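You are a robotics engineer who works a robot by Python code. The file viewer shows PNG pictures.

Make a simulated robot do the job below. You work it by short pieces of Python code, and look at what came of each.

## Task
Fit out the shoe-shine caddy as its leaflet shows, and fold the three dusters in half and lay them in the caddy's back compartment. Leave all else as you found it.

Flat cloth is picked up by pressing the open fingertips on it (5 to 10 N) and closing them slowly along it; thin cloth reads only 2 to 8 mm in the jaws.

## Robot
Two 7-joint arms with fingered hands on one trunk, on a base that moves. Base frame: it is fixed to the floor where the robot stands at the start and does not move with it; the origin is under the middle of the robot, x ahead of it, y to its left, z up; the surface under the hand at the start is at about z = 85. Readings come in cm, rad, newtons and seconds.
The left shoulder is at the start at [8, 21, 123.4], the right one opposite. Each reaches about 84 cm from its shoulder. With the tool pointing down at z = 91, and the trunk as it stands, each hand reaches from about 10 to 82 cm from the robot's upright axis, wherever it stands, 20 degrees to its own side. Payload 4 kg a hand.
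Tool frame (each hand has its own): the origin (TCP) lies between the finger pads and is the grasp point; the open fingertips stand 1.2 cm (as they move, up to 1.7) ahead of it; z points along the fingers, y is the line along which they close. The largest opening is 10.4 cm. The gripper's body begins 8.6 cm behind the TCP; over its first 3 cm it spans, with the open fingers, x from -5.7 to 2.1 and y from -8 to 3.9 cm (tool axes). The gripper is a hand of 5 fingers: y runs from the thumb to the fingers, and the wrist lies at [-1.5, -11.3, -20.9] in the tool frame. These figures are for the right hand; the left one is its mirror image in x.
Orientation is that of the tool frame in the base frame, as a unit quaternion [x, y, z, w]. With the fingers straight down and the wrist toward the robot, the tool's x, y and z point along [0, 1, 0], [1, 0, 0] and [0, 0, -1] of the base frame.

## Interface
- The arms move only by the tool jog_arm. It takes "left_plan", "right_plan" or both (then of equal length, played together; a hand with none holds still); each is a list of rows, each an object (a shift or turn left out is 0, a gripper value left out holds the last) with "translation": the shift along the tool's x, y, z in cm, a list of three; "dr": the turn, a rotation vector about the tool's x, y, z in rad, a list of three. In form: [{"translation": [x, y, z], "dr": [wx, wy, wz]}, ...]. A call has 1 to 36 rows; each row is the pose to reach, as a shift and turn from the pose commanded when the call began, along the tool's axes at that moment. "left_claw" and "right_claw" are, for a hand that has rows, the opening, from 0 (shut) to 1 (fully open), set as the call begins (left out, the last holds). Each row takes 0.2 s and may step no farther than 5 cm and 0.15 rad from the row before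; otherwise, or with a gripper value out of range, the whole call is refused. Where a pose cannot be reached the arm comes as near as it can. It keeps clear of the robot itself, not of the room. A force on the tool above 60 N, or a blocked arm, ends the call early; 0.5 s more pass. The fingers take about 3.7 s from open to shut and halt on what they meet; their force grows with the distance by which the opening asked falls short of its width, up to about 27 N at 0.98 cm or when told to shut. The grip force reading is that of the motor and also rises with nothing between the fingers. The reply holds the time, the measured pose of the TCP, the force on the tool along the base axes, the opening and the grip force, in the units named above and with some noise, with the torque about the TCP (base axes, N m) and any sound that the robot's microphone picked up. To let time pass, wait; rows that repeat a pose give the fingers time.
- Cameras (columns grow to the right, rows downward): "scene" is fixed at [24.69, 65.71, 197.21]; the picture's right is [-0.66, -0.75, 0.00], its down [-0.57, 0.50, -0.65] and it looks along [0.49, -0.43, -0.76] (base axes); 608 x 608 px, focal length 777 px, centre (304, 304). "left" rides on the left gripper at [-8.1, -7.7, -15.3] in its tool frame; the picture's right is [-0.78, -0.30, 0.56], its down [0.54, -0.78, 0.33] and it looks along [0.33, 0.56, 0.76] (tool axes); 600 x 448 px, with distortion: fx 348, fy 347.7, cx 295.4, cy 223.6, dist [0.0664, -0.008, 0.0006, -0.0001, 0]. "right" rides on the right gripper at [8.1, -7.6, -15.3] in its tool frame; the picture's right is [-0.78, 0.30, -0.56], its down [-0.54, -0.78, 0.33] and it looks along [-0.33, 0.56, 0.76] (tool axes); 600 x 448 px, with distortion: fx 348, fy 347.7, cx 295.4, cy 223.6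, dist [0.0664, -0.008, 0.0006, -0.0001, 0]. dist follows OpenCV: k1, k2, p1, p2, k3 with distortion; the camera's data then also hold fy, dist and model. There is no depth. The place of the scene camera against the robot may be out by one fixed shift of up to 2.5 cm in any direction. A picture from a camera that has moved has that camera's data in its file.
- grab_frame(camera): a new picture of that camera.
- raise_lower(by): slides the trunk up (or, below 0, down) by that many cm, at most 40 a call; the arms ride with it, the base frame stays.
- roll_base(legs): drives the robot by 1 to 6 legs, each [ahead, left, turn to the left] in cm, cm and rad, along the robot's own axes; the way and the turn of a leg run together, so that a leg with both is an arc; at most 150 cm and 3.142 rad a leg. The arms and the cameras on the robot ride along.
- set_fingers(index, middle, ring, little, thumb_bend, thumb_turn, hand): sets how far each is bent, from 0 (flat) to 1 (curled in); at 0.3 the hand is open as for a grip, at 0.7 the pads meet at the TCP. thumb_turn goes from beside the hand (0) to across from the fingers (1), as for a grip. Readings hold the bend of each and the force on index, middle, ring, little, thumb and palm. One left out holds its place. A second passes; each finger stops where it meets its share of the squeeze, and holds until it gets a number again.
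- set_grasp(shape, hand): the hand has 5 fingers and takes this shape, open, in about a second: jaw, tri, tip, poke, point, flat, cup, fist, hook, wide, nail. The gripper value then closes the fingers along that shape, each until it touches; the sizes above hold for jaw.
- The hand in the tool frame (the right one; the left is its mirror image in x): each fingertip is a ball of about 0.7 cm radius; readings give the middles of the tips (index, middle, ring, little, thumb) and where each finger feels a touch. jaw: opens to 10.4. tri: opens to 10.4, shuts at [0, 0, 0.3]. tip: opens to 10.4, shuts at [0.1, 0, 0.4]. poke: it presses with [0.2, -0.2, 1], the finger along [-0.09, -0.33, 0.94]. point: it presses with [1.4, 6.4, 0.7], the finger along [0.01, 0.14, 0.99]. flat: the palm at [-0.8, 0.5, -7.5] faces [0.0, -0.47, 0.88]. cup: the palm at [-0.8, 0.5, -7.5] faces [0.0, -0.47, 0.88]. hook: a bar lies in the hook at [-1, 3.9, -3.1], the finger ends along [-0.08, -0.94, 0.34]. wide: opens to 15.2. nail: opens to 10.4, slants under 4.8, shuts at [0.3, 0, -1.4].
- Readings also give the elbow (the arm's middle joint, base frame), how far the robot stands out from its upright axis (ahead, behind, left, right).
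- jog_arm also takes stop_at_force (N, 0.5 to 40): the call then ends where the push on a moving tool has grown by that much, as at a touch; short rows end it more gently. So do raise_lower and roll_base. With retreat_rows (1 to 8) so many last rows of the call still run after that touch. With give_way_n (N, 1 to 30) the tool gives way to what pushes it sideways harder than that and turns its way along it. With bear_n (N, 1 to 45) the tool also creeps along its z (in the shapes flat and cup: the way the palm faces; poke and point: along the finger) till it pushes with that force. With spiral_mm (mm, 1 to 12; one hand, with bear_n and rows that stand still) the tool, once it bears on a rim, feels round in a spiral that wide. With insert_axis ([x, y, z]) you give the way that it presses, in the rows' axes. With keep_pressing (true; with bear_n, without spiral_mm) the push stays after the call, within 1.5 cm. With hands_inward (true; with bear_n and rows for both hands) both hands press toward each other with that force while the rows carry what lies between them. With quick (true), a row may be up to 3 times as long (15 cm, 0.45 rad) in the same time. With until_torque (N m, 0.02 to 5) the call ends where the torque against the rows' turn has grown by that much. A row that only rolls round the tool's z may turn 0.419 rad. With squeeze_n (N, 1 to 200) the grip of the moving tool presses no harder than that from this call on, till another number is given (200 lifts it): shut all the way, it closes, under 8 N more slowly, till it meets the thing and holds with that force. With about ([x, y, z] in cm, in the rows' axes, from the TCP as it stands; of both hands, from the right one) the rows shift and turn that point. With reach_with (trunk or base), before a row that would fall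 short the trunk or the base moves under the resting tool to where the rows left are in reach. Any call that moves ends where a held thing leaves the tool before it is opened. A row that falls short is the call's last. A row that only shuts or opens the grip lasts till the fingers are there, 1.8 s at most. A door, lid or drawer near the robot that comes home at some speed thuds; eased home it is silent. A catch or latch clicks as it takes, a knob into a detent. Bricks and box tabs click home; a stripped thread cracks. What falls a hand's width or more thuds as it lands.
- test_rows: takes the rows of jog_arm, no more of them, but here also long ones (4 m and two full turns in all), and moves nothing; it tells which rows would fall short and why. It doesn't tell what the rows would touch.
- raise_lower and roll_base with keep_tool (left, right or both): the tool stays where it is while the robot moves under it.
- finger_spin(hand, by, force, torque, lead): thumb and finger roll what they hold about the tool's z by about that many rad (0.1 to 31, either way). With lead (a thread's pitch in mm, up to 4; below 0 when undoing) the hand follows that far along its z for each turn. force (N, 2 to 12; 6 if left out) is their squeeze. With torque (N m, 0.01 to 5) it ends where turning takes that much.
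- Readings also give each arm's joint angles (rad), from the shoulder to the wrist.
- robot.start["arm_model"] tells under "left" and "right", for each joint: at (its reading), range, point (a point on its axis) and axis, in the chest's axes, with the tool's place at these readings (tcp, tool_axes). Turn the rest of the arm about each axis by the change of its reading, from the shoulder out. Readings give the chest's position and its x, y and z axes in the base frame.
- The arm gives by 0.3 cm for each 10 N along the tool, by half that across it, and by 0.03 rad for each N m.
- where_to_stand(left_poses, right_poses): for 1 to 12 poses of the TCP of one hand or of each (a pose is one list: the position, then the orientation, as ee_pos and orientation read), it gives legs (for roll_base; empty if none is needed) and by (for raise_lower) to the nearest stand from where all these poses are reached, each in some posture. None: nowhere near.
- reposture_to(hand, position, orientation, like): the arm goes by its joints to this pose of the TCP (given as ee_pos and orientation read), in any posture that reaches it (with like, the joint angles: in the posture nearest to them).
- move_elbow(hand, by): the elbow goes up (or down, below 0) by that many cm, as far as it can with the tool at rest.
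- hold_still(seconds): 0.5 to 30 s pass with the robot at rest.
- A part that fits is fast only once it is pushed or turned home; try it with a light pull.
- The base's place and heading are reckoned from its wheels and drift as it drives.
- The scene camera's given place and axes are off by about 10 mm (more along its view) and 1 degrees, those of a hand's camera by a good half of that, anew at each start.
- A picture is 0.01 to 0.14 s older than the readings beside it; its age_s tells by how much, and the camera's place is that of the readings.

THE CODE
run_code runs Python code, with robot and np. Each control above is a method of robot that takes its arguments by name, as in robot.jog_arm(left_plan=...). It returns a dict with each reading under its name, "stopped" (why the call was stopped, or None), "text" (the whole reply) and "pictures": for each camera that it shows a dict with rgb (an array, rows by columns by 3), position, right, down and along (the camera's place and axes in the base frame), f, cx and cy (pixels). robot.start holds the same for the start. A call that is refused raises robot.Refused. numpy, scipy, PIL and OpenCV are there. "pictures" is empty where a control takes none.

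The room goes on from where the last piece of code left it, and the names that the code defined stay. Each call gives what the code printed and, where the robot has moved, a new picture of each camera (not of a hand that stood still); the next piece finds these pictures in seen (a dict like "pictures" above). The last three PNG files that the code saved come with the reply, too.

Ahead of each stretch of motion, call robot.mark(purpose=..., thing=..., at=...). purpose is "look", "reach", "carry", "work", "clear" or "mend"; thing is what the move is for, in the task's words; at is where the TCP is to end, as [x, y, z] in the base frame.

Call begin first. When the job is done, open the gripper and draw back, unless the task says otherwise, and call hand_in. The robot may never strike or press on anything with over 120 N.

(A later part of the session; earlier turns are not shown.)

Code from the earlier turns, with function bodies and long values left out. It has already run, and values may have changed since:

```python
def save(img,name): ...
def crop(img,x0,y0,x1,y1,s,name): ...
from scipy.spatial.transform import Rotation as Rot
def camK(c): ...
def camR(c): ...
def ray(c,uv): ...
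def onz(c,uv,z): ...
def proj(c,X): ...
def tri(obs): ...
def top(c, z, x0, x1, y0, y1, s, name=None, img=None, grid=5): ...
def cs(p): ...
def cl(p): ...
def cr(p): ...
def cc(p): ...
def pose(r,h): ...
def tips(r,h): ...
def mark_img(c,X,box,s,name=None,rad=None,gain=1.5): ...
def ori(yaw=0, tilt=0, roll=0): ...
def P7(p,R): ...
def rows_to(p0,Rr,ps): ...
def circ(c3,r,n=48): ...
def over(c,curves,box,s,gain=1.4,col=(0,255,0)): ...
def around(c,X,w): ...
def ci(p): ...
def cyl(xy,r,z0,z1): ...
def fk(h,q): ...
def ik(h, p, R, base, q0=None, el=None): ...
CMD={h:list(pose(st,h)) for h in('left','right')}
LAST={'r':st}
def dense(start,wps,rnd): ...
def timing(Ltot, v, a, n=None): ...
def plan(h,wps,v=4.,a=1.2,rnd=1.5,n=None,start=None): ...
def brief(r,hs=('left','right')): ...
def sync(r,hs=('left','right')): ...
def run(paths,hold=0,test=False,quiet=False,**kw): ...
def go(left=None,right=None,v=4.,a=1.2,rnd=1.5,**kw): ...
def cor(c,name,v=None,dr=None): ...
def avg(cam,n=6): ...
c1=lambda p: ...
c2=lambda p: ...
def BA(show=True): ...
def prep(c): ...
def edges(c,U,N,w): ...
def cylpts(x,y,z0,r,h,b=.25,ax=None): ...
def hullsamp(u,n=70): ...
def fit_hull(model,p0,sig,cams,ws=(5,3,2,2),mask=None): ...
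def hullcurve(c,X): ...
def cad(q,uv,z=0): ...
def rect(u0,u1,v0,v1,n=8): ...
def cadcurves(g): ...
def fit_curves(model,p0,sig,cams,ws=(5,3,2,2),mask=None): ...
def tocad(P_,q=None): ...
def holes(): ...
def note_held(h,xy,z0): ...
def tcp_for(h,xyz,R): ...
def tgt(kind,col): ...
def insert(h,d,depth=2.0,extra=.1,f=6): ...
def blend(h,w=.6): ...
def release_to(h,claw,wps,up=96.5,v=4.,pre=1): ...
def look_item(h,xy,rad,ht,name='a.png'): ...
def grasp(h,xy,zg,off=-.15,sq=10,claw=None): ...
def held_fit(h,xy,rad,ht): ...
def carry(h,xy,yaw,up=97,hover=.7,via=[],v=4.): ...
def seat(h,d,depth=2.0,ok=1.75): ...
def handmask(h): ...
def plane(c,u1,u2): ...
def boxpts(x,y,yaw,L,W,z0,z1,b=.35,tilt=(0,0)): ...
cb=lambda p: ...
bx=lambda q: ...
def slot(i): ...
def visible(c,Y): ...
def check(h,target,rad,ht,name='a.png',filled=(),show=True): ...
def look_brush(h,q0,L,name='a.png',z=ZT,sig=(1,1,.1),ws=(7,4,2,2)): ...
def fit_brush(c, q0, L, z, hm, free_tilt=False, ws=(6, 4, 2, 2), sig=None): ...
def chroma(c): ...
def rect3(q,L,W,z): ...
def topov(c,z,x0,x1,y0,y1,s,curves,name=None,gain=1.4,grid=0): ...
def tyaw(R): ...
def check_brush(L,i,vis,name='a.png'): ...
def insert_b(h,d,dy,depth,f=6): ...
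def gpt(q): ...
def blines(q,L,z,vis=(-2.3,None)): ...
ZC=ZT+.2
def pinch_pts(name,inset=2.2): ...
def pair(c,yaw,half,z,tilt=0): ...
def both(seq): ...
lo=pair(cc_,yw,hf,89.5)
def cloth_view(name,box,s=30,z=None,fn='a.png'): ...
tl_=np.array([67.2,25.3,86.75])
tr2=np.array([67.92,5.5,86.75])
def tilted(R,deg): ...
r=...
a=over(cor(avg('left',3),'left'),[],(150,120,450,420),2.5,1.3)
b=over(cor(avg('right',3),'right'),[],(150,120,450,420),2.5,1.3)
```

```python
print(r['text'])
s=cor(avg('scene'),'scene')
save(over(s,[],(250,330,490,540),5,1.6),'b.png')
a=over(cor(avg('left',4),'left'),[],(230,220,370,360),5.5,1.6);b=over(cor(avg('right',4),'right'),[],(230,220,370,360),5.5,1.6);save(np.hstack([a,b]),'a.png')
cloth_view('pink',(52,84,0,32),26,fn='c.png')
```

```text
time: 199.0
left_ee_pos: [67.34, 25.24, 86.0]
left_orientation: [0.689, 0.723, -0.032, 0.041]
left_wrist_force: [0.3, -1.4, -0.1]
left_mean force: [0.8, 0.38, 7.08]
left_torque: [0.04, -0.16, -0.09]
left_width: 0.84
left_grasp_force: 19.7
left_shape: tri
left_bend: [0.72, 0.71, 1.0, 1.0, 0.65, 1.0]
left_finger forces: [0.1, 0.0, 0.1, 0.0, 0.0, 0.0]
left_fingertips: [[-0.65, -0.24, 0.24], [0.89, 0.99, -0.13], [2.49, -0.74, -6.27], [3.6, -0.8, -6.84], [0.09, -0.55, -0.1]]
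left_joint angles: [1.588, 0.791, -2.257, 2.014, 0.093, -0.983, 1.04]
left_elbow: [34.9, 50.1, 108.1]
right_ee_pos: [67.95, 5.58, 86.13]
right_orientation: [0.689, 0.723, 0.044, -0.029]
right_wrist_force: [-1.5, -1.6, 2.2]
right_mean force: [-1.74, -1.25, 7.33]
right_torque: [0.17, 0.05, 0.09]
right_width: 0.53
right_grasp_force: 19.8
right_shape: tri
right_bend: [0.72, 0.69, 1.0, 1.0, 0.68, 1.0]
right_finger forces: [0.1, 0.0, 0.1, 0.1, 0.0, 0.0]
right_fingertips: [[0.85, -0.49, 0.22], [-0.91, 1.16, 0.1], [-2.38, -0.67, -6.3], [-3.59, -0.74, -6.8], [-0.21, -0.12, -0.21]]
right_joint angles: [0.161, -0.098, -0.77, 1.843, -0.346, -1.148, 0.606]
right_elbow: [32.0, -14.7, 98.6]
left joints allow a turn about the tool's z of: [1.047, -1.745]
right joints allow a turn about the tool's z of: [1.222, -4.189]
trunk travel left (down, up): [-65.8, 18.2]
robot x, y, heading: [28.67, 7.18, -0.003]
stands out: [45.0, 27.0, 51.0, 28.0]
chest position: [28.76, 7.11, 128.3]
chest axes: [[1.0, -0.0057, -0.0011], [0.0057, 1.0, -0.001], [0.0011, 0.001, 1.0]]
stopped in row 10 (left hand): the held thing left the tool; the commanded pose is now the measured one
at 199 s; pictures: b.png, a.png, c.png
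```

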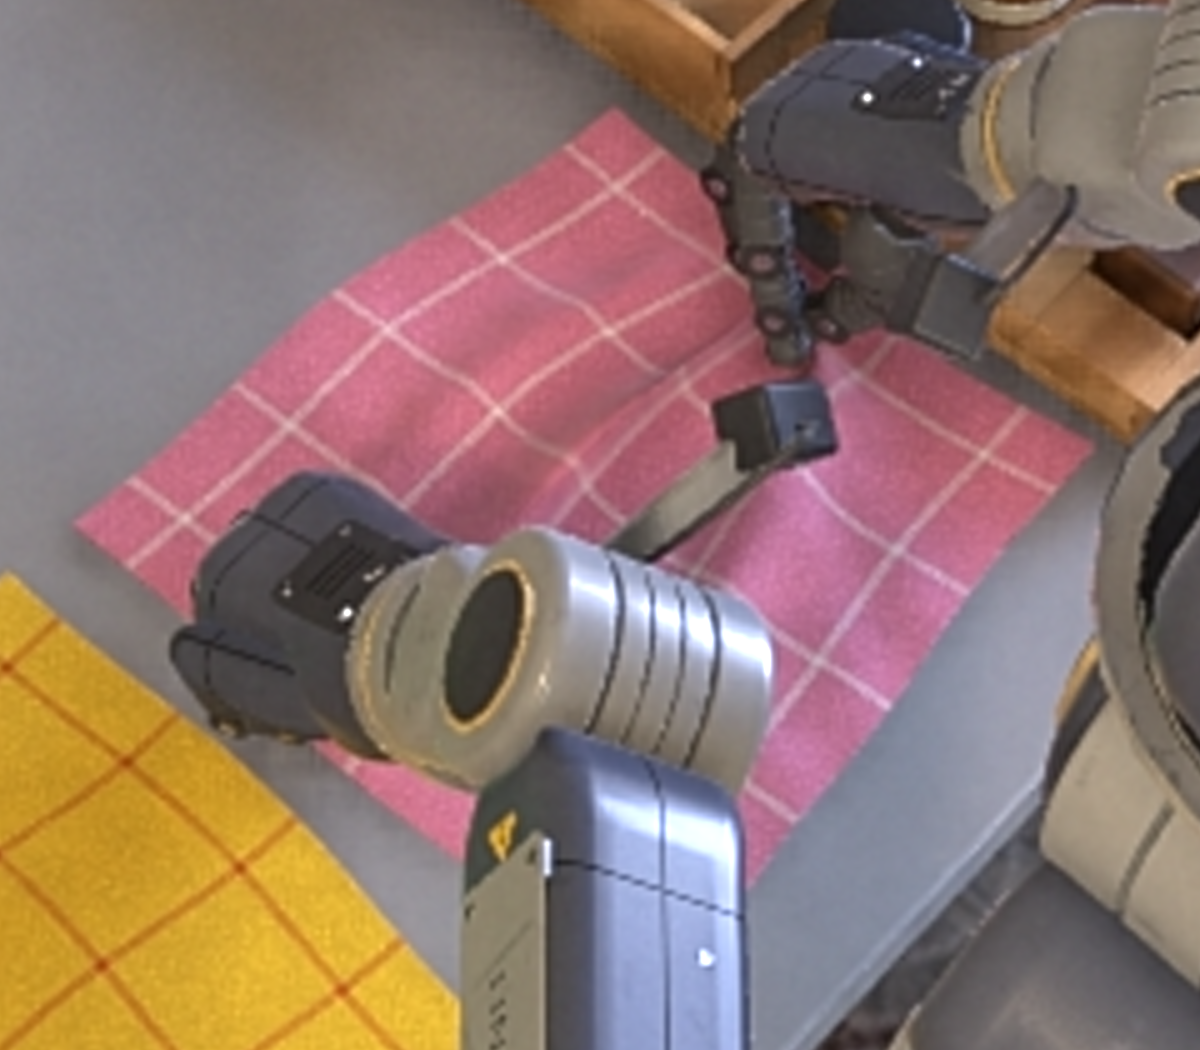

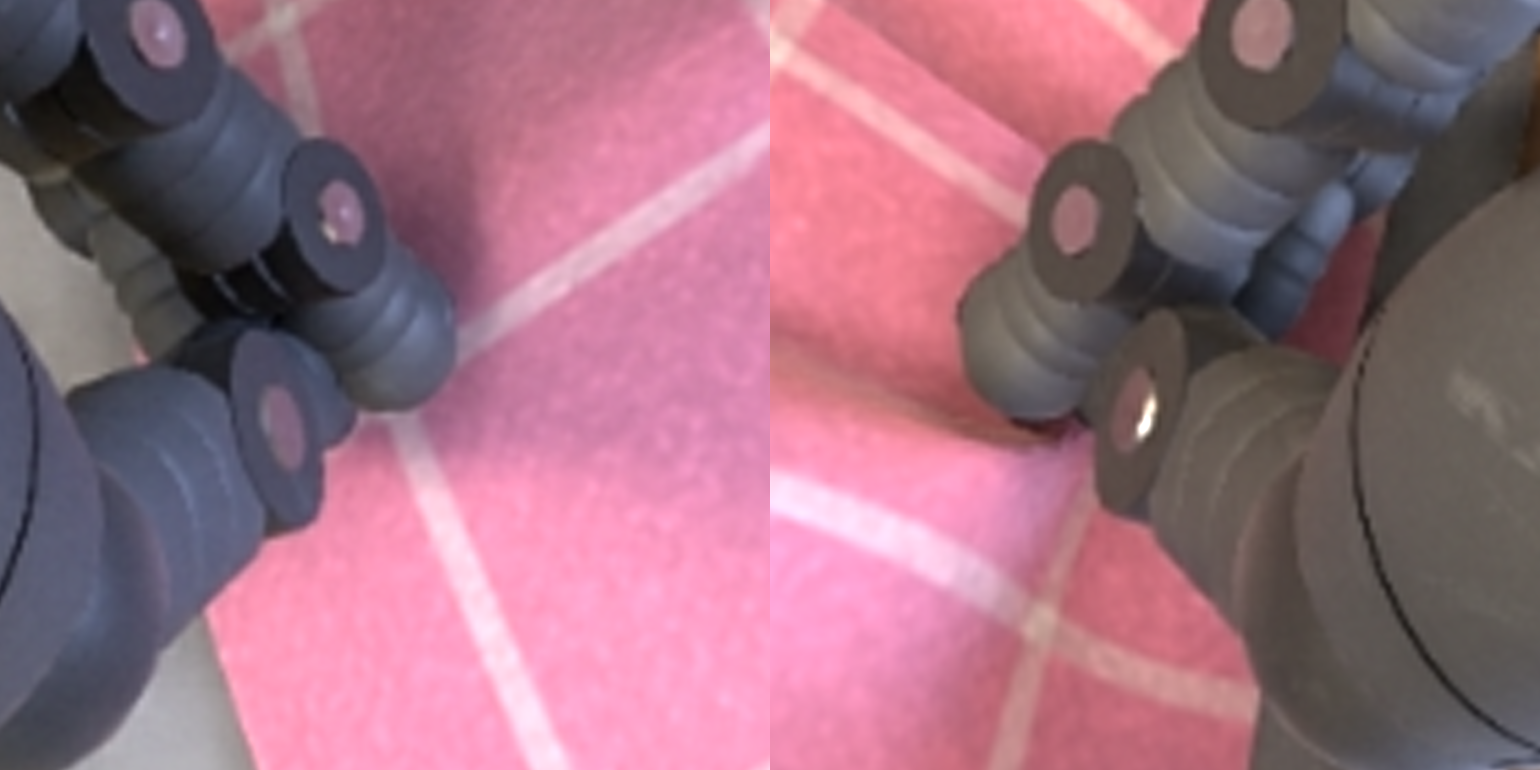

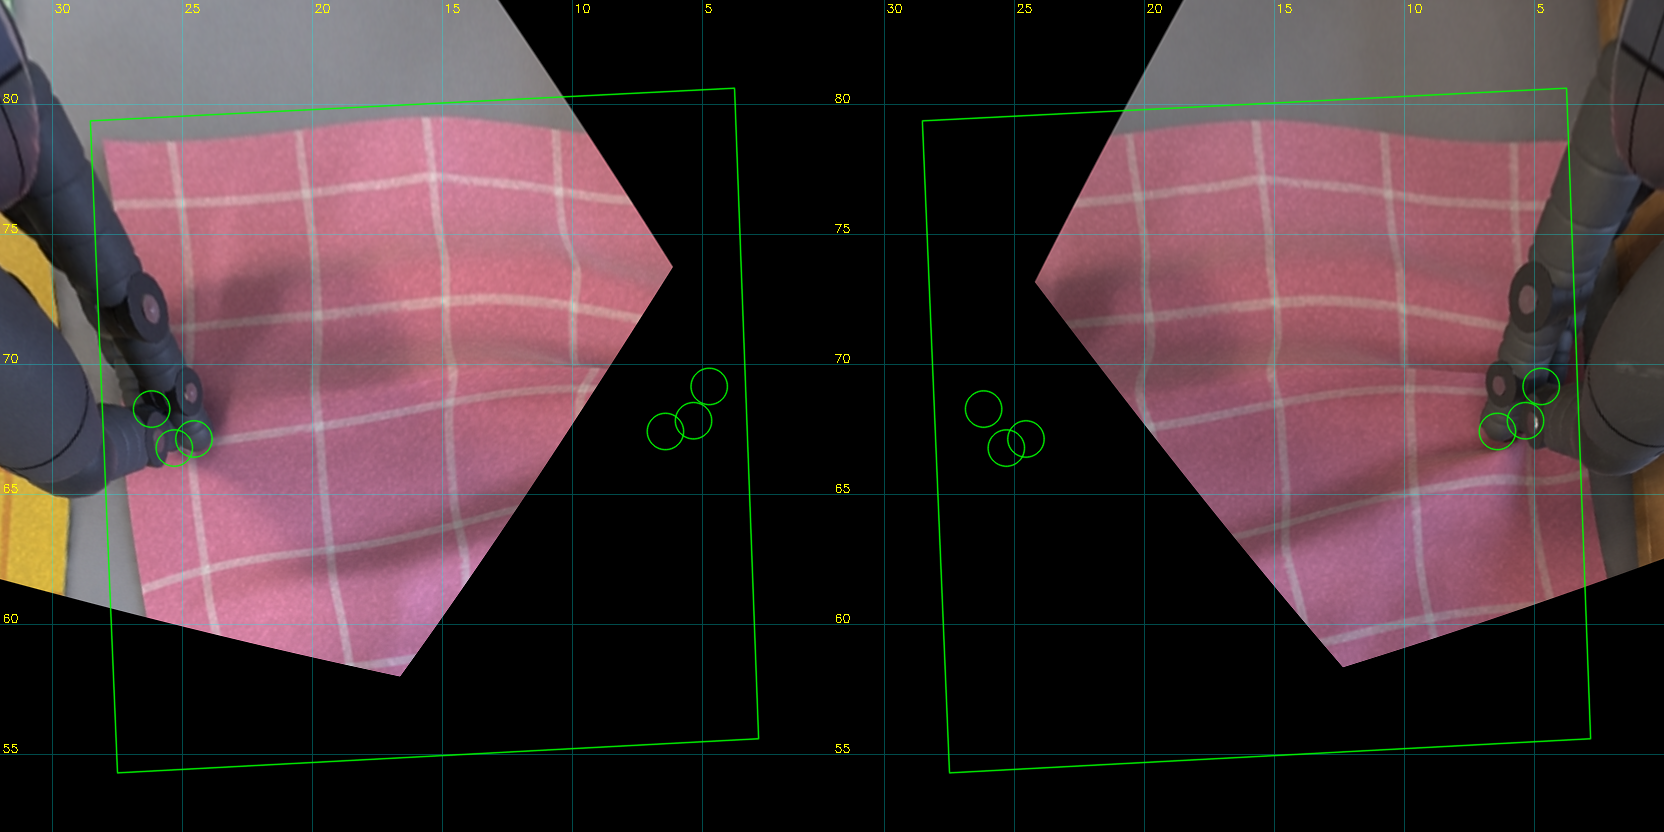

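```python
robot.mark(purpose='mend',thing='pink duster: left pinch slipped',at=[67.0,25.0,88.5])
sync(LAST['r'])
r=go(left=[(CMD['left'][0]+[0,0,2.2],CMD['left'][1])],right=[(CMD['right'][0]+[0,0,2.2],CMD['right'][1])],v=.7,a=.5,left_claw=.1)
print(r['left_fingertips'],r['right_fingertips'])
a=over(cor(avg('left',3),'left'),[],(150,120,450,420),2.5,1.3);b=over(cor(avg('right',3),'right'),[],(150,120,450,420),2.5,1.3);save(np.hstack([a,b]),'a.png')
```

```text
t 200.7 stopped None base [28.67, 7.18, -0.003] chest z 128.3 | 
  left [67.41 25.23 88.24] dcmd [ 0.07 -0.01  0.04] [-0.08 -0.07  0.17] F [-1.4, -0.6, -2.2] w 0.98 g 0.1 ff [0.0, 0.0, 0.0, 0.1, 0.0, 0.1] elb [35.3, 50.5, 108.5] q [ 1.57  0.81 -2.2   2.08  0.14 -1.04  1.02]
  right [67.99  5.61 88.33] dcmd [0.04 0.03 0.  ] [ 0.16 -0.    0.16] F [-1.3, -1.4, -0.3] w 0.31 g 20.2 ff [0.1, 0.0, 0.1, 0.0, 0.0, 0.0] elb [33.1, -15.0, 98.5] q [ 0.15 -0.06 -0.78  1.9  -0.33 -1.23  0.61]
  >> ["left joints allow a turn about the tool's z of: [1.047, -1.745]", "right joints allow a turn about the tool's z of: [1.047, -4.189]"]
[[-0.88, 1.25, 0.35], [0.91, 1.31, 0.4], [2.46, -0.69, -5.45], [3.74, -0.83, -6.15], [-0.01, -1.42, 0.31]] [[0.92, -0.35, 0.18], [-0.86, 1.11, 0.03], [-2.47, -0.5, -6.58], [-3.72, -0.58, -7.0], [-0.1, 0.04, -0.16]]
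at 201 s; pictures: scene, right, left, a.png
```

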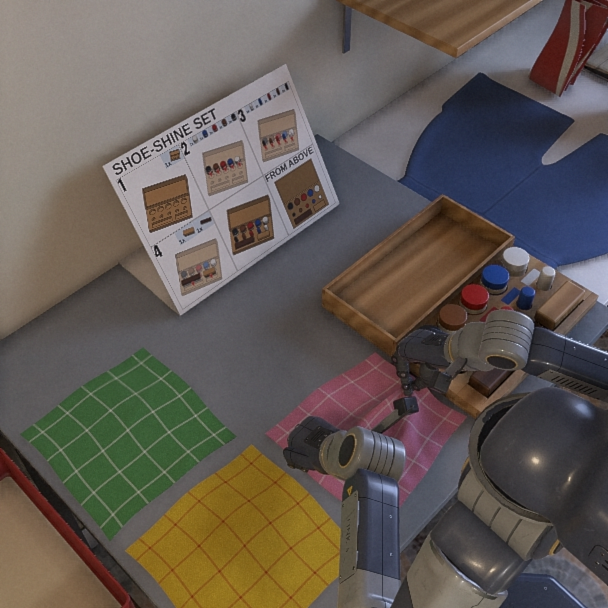

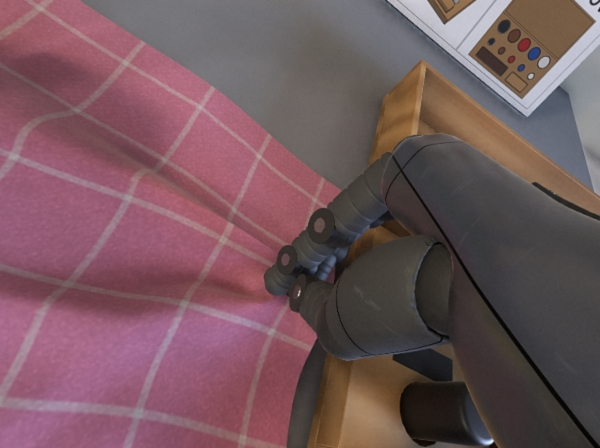

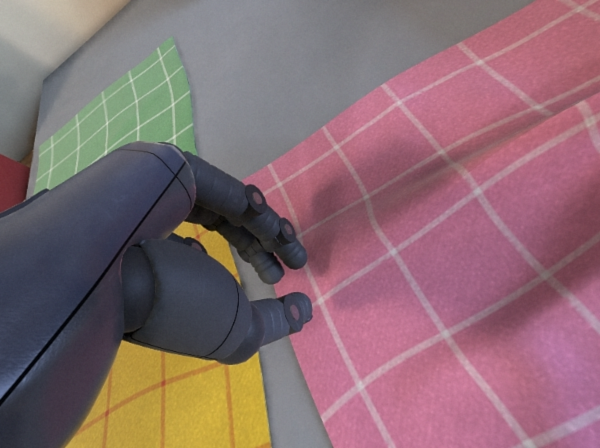

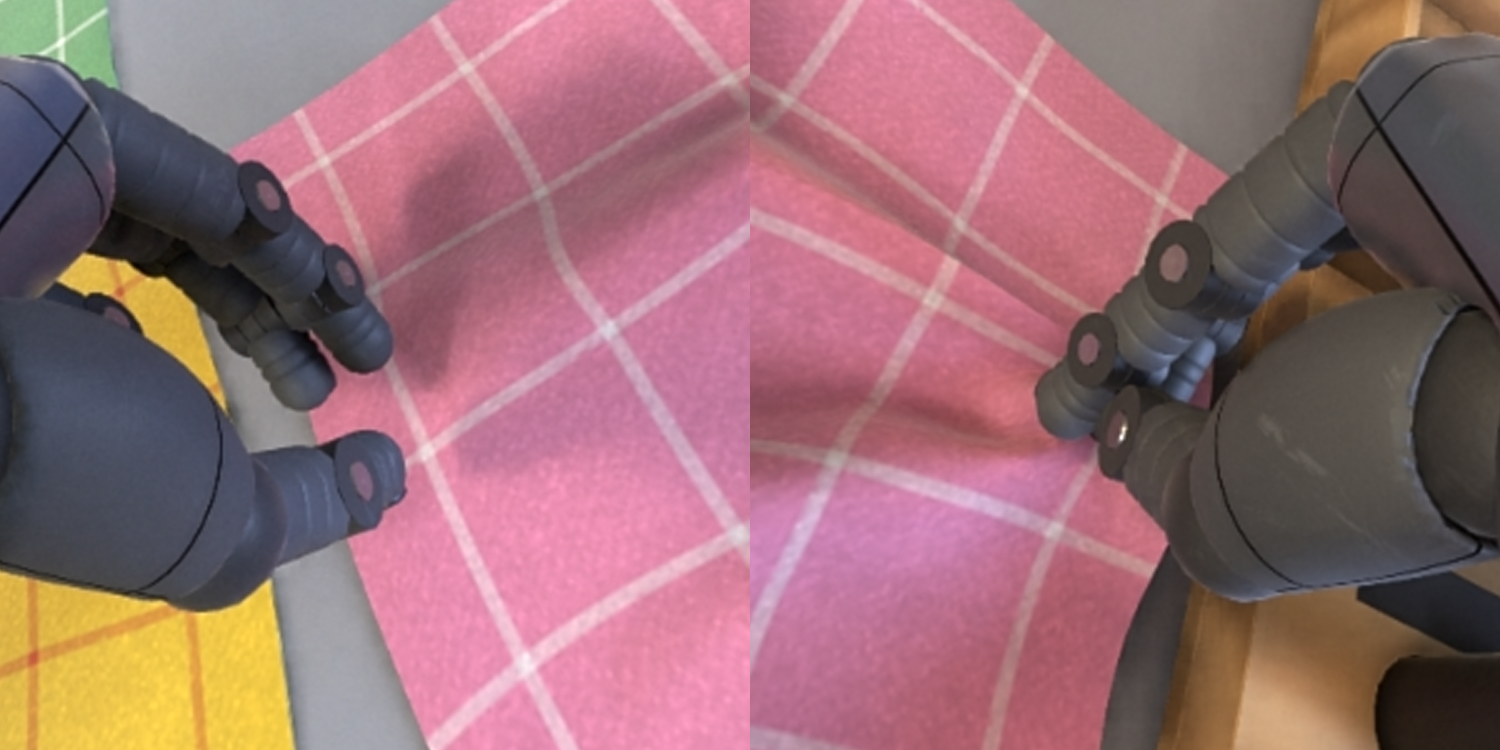

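```python
c=cor(avg('left',3),'left')
u=lambda p:(150+p[0]/2.5,120+p[1]/2.5)
X=onz(c,[u((427,455)),u((608,330)),u((525,665)),u((372,293)),u((345,540))],ZC);print(X)
tl_=np.array([X[0,0],X[0,1]-.1,86.6]);Rl_=ori(4,1.3,-3)
robot.mark(purpose='mend',thing='pink duster: left pinch slipped',at=[*map(float,tl_)])
blend('left')
p0=CMD['left'][0]
path=plan('left',[(tl_,Rl_)],v=.3,a=.3,n=9)
t_=run({'left':path},test=True);assert 'every row' in t_['text']
r=run({'left':path},left_claw=.58);blend('left')
r=run({'left':[tuple(CMD['left'])]*8},bear_n=8);print(tips(r,'left')[[0,1,4]],r['left_torque'],r.get('left_touch'))
```

```text
[[66.81 24.62 85.37]
 [67.68 19.71 85.37]
 [62.11 24.02 85.37]
 [71.43 24.69 85.37]
 [65.8  27.16 85.37]]
9 rows: every row is in reach
left fingertips at the last pose, as now bent (base frame): [[68.1, 23.6, 86.3], [68.1, 25.4, 86.2], [65.8, 27.1, 91.9], [65.6, 28.4, 92.5], [65.5, 24.3, 86.3]]
t 202.7 stopped None base [28.67, 7.18, -0.003] chest z 128.31 | 
  left [66.83 24.5  86.61] dcmd [ 0.02 -0.02  0.01] [ 0.04  0.1  -0.32] F [-1.0, 1.5, -1.3] w 6.16 g 0.0 ff [0.1, 0.1, 0.0, 0.0, 0.0, 0.1] elb [35.5, 49.3, 107.2] q [ 1.56  0.75 -2.28  2.05 -0.   -1.1   1.07]
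  >> ["left joints allow a turn about the tool's z of: [1.222, -1.92]"]
t 204.8 stopped None base [28.67, 7.18, -0.003] chest z 128.31 | 
  left [66.81 24.35 86.2 ] dcmd [-0.01 -0.16 -0.41] [-0.07  0.28 -0.14] F [-1.1, 1.4, 8.8] w 6.05 g 0.0 ff [0.0, 0.1, 0.0, 0.0, 0.1, 0.1] elb [35.5, 49.2, 107.1] q [ 1.56  0.74 -2.28  2.03 -0.   -1.09  1.07]
  >> ["left joints allow a turn about the tool's z of: [1.222, -1.92]"]
[[70.64 23.65 85.91]
 [70.46 25.45 85.84]
 [63.03 24.21 85.85]] [-0.03, 0.11, -0.25] None
at 205 s; pictures: scene, left
```

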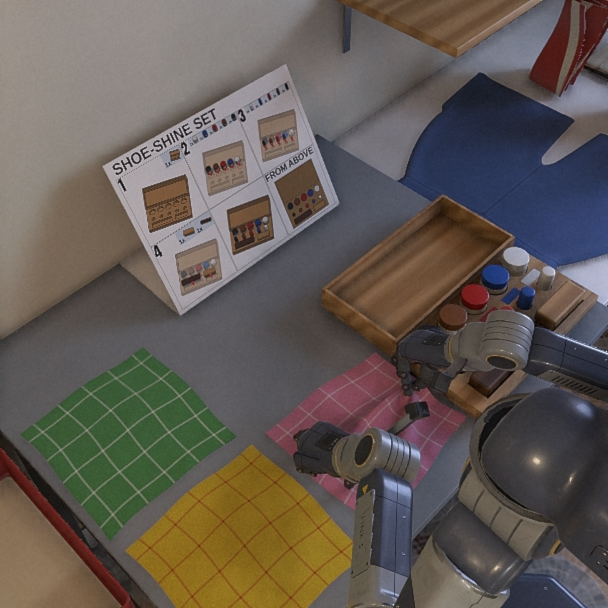

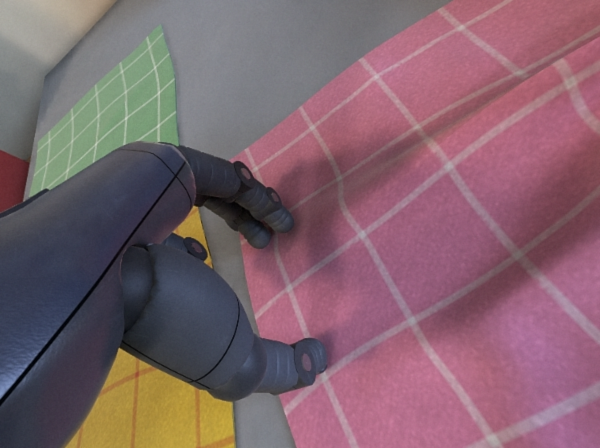

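```python
r=run({'left':[tuple(CMD['left'])]*8},bear_n=8,left_claw=.2,squeeze_n=7);print(tips(r,'left')[[0,1,4]],r['left_torque'],r.get('left_touch'))
save(over(cor(avg('left',3),'left'),[],(150,120,450,420),3.5,1.3),'a.png')
```

```text
t 207.5 stopped None base [28.67, 7.18, -0.003] chest z 128.31 | 
  left [66.68 24.32 86.15] dcmd [-0.13 -0.03 -0.05] [-0.16 -0.16  0.41] F [-3.4, -0.6, 6.5] w 1.96 g 2.9 ff [0.0, 0.0, 0.1, 0.0, 0.0, 0.0] elb [35.4, 49.1, 107.0] q [ 1.57  0.74 -2.29  2.04 -0.01 -1.09  1.08]
  >> ["left joints allow a turn about the tool's z of: [1.222, -1.92]"]
[[67.74 23.55 86.08]
 [67.73 25.25 85.78]
 [64.85 24.09 85.96]] [-0.06, 0.21, -0.02] None
at 208 s; pictures: scene, left, a.png
```

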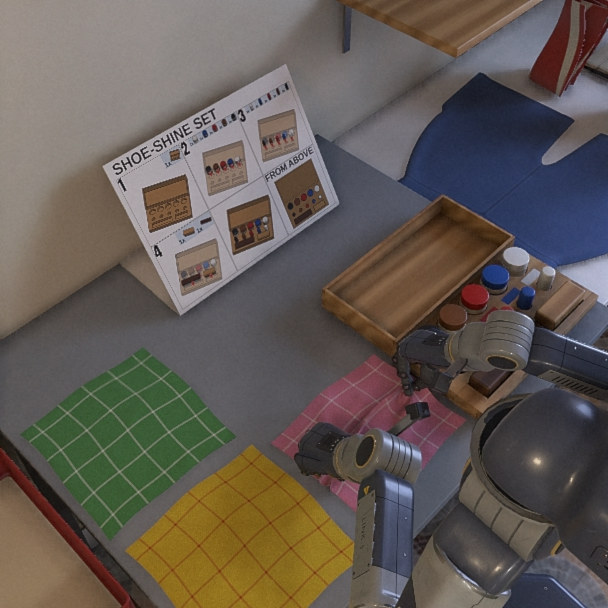

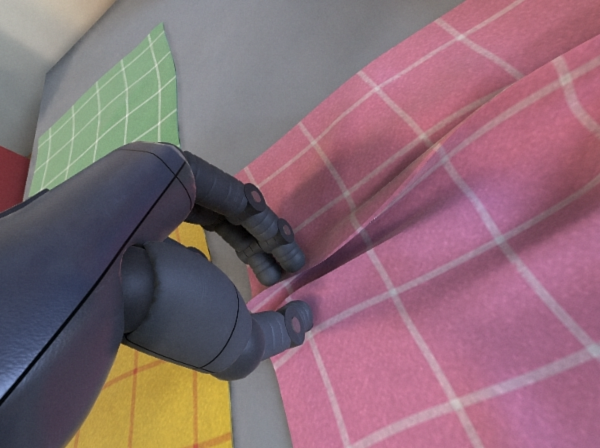

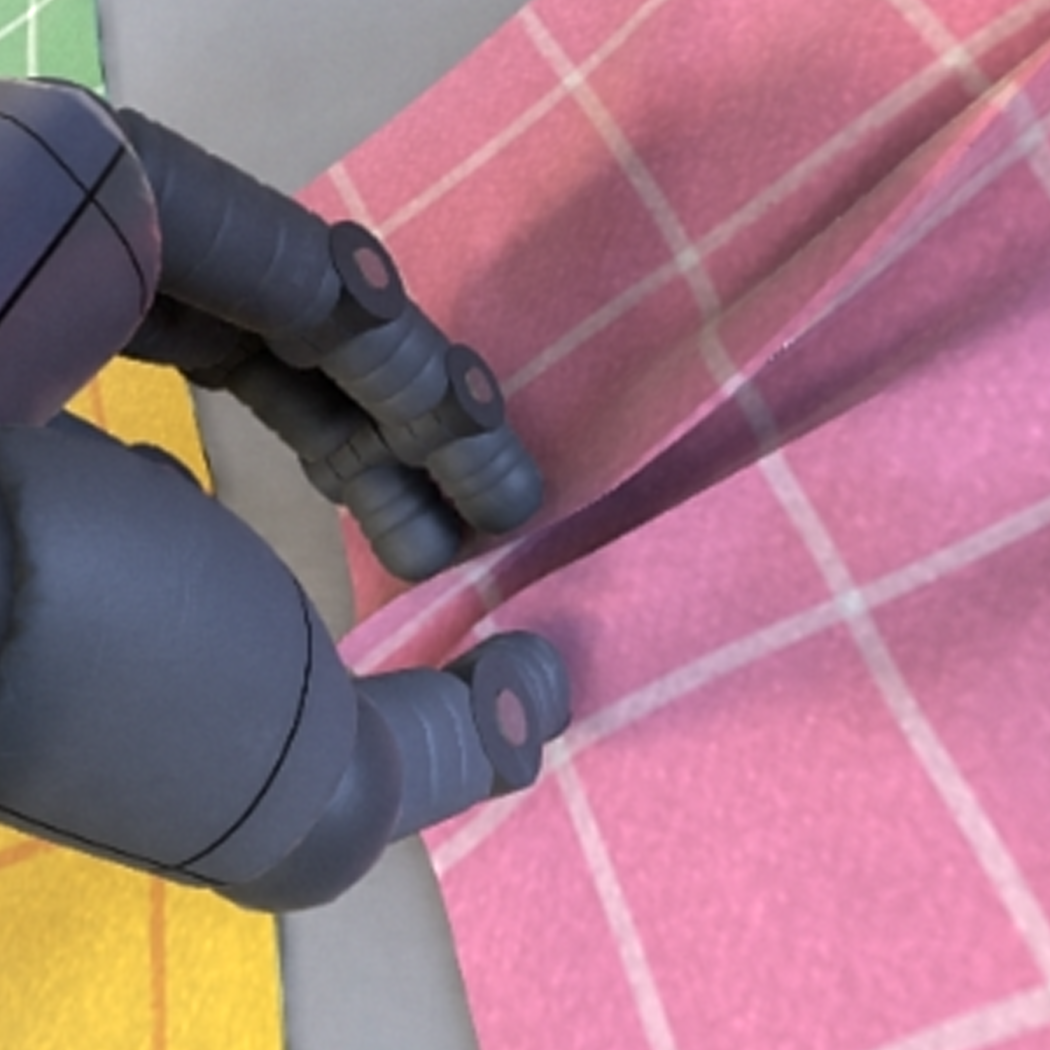

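```python
r=run({'left':[tuple(CMD['left'])]*6},bear_n=6,left_claw=0,squeeze_n=12);print(r['left_fingertips'],r['left_torque'],r.get('left_touch'))
save(over(cor(avg('left',3),'left'),[],(150,120,450,420),3.5,1.3),'a.png')
```

```text
t 209.1 stopped None base [28.67, 7.18, -0.003] chest z 128.31 | 
  left [66.92 24.36 86.08] dcmd [ 0.24  0.04 -0.07] [ 0.02 -0.49  0.01] F [1.8, 0.5, 5.6] w 0.78 g 12.1 ff [0.1, 0.1, 0.0, 0.0, 0.0, 0.0] elb [35.3, 49.1, 107.0] q [ 1.57  0.74 -2.29  2.03 -0.03 -1.08  1.09]
  >> ["left joints allow a turn about the tool's z of: [1.222, -1.92]"]
[[-0.83, 0.43, 0.36], [0.87, 0.64, 0.23], [2.45, -0.46, -6.47], [3.67, -0.53, -7.06], [-0.05, -0.82, 0.11]] [-0.32, 0.07, -0.32] None
at 209 s; pictures: scene, left, a.png
```

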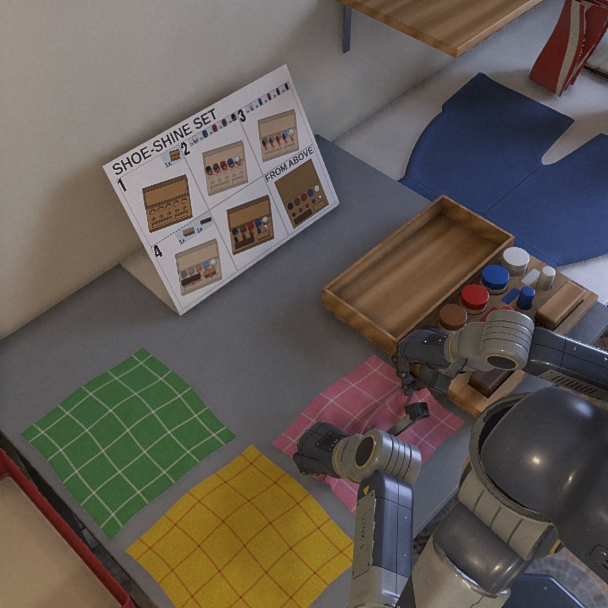

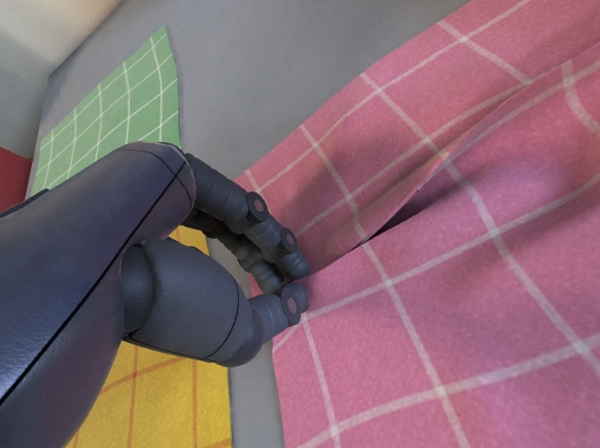

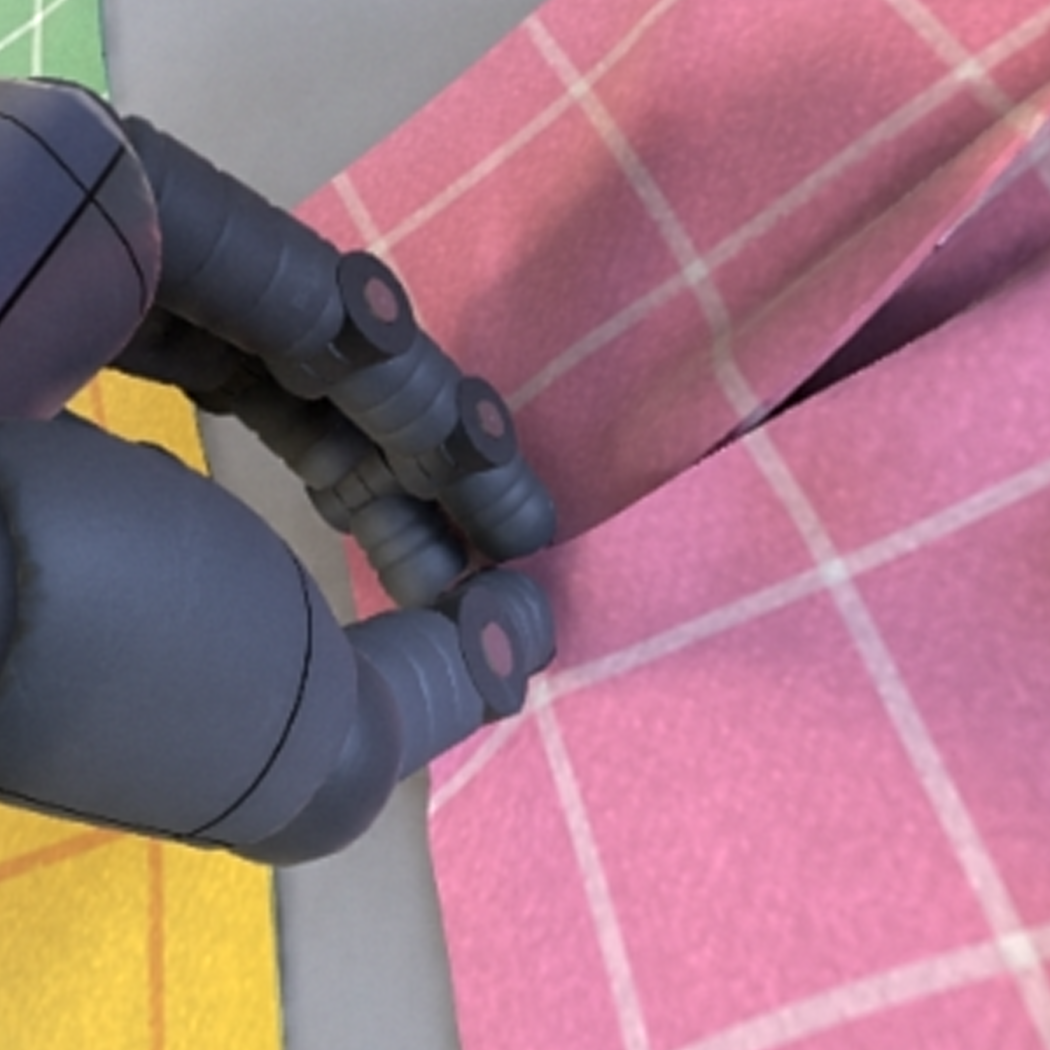

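```python
robot.mark(purpose='work',thing='pink duster: lift by the midline to fold it',at=[67.0,24.4,92.0])
sync(LAST['r'])
pl0,pr0=CMD['left'][0],CMD['right'][0]
r=go(left=[([pl0[0],pl0[1],92],CMD['left'][1])],right=[([pr0[0],pr0[1],92],CMD['right'][1])],v=1.2,a=.4)
print(r['left_fingertips'],r['right_fingertips'])
s=cor(avg('scene'),'scene')
save(over(s,[],(250,330,490,540),5,1.6),'b.png')
```

```text
t 211.2 stopped None base [28.67, 7.18, -0.003] chest z 128.31 | 
  left [66.91 24.44 91.66] dcmd [-0.01  0.08 -0.34] [0.16 0.17 0.08] F [-1.3, 0.2, -0.9] w 0.39 g 12.0 ff [0.0, 0.1, 0.0, 0.0, 0.0, 0.0] elb [36.4, 49.4, 107.2] q [ 1.51  0.76 -2.14  2.18  0.1  -1.25  1.01]
  right [68.02  5.6  92.  ] dcmd [0.02 0.04 0.  ] [0. 0. 0.] F [-0.8, 0.4, -0.7] w 0.31 g 20.1 ff [0.0, 0.0, 0.0, 0.1, 0.0, 0.0] elb [35.6, -15.4, 98.3] q [ 0.13  0.02 -0.8   1.98 -0.29 -1.39  0.63]
  >> ["left joints allow a turn about the tool's z of: [1.047, -1.92]", "right joints allow a turn about the tool's z of: [0.873, -4.189]"]
[[-0.83, 0.43, 0.36], [0.89, 0.21, 0.14], [2.45, -0.46, -6.47], [3.67, -0.53, -7.06], [-0.13, -0.8, 0.14]] [[0.92, -0.35, 0.18], [-0.86, 1.11, 0.03], [-2.47, -0.5, -6.58], [-3.72, -0.58, -7.0], [-0.1, 0.04, -0.16]]
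at 211 s; pictures: scene, right, left, b.png
```

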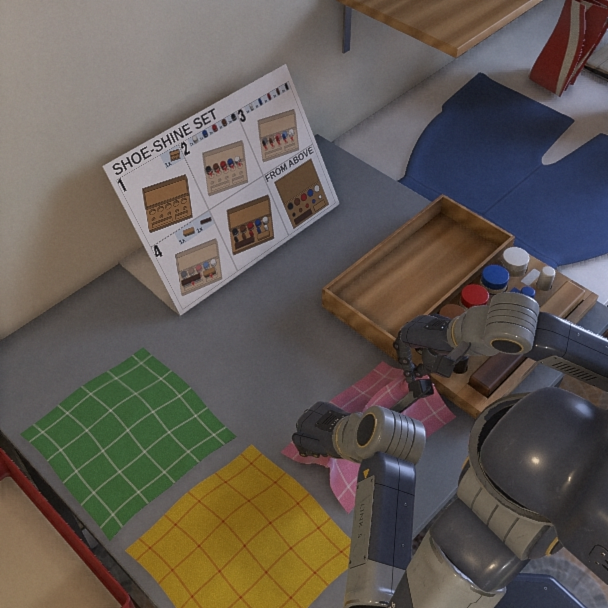

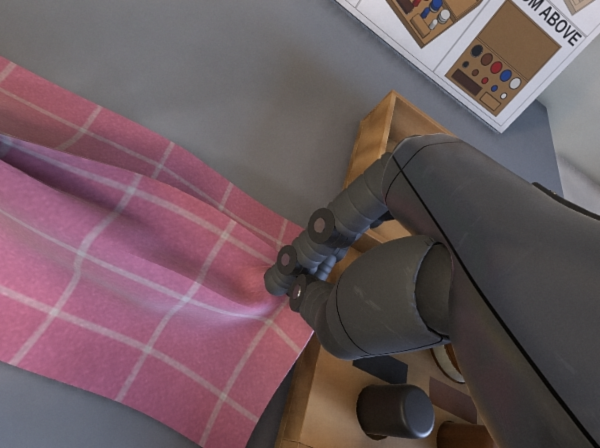

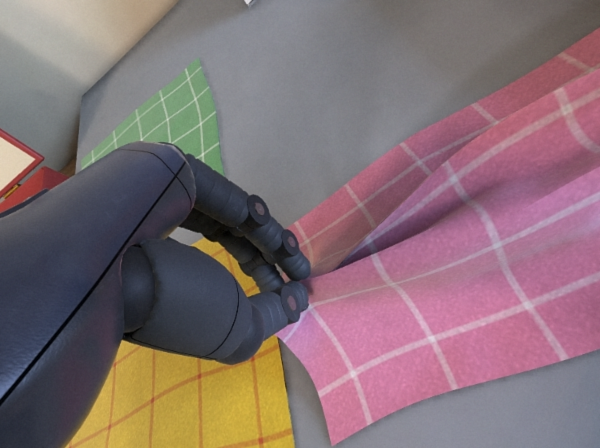

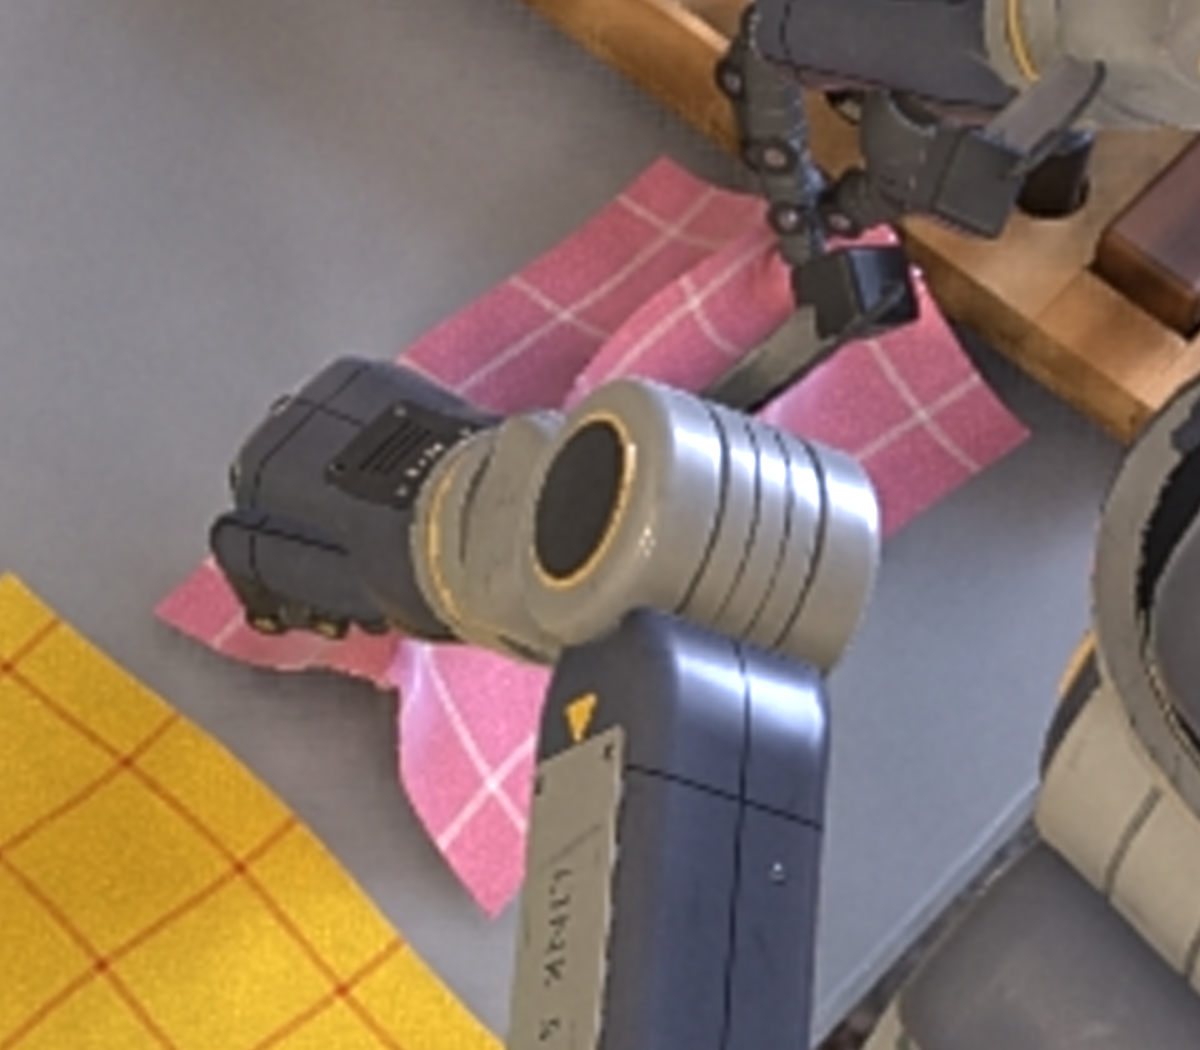

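```python
blend('left');blend('right')
pl0,pr0=CMD['left'][0],CMD['right'][0]
robot.mark(purpose='work',thing='pink duster: lift by the midline to fold it',at=[68.0,24.4,103.0])
r=go(left=[([pl0[0]+1,pl0[1],103],CMD['left'][1])],right=[([pr0[0]+1,pr0[1],103],CMD['right'][1])],v=1.8,a=.5);blend('left');blend('right')
print(r['left_fingertips'],r['right_fingertips'])
s=cor(avg('scene'),'scene')
save(over(s,[],(250,300,490,540),4.5,1.6),'b.png')
HL=cor(avg('left'),'left');HR=cor(avg('right'),'right')
save(np.hstack([over(HL,[],(200,100,600,448),2.2,1.3),over(HR,[],(0,100,400,448),2.2,1.3)]),'a.png')
```

```text
t 213.4 stopped None base [28.67, 7.18, -0.003] chest z 128.31 | 
  left [ 67.89  24.37 102.87] dcmd [-0.02 -0.04 -0.13] [-0.1   0.22 -0.3 ] F [0.3, -0.1, -2.5] w 0.0 g 12.4 ff [0.0, 0.0, 0.0, 0.0, 0.1, 0.0] elb [43.5, 48.4, 107.4] q [ 1.17  0.8  -1.53  2.34  0.42 -1.68  0.91]
  right [ 69.02   5.58 103.02] dcmd [ 0.01 -0.    0.02] [-0.08  0.08  0.  ] F [-1.3, -1.4, -0.9] w 0.28 g 19.8 ff [0.0, 0.0, 0.0, 0.0, 0.0, 0.1] elb [47.5, -15.4, 100.4] q [-0.01  0.42 -0.74  2.11 -0.09 -1.85  0.72]
  >> ["left joints allow a turn about the tool's z of: [4.189, -0.349]", "right joints allow a turn about the tool's z of: [0.349, -4.189]"]
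[[-0.86, 0.45, 0.4], [0.92, 0.16, 0.31], [2.45, -0.46, -6.47], [3.67, -0.53, -7.06], [-0.22, -0.83, 0.17]] [[0.92, -0.35, 0.18], [-0.86, 1.11, 0.03], [-2.47, -0.5, -6.58], [-3.72, -0.58, -7.0], [-0.07, 0.03, -0.2]]
at 215 s; pictures: scene, right, left, b.png, a.png
```

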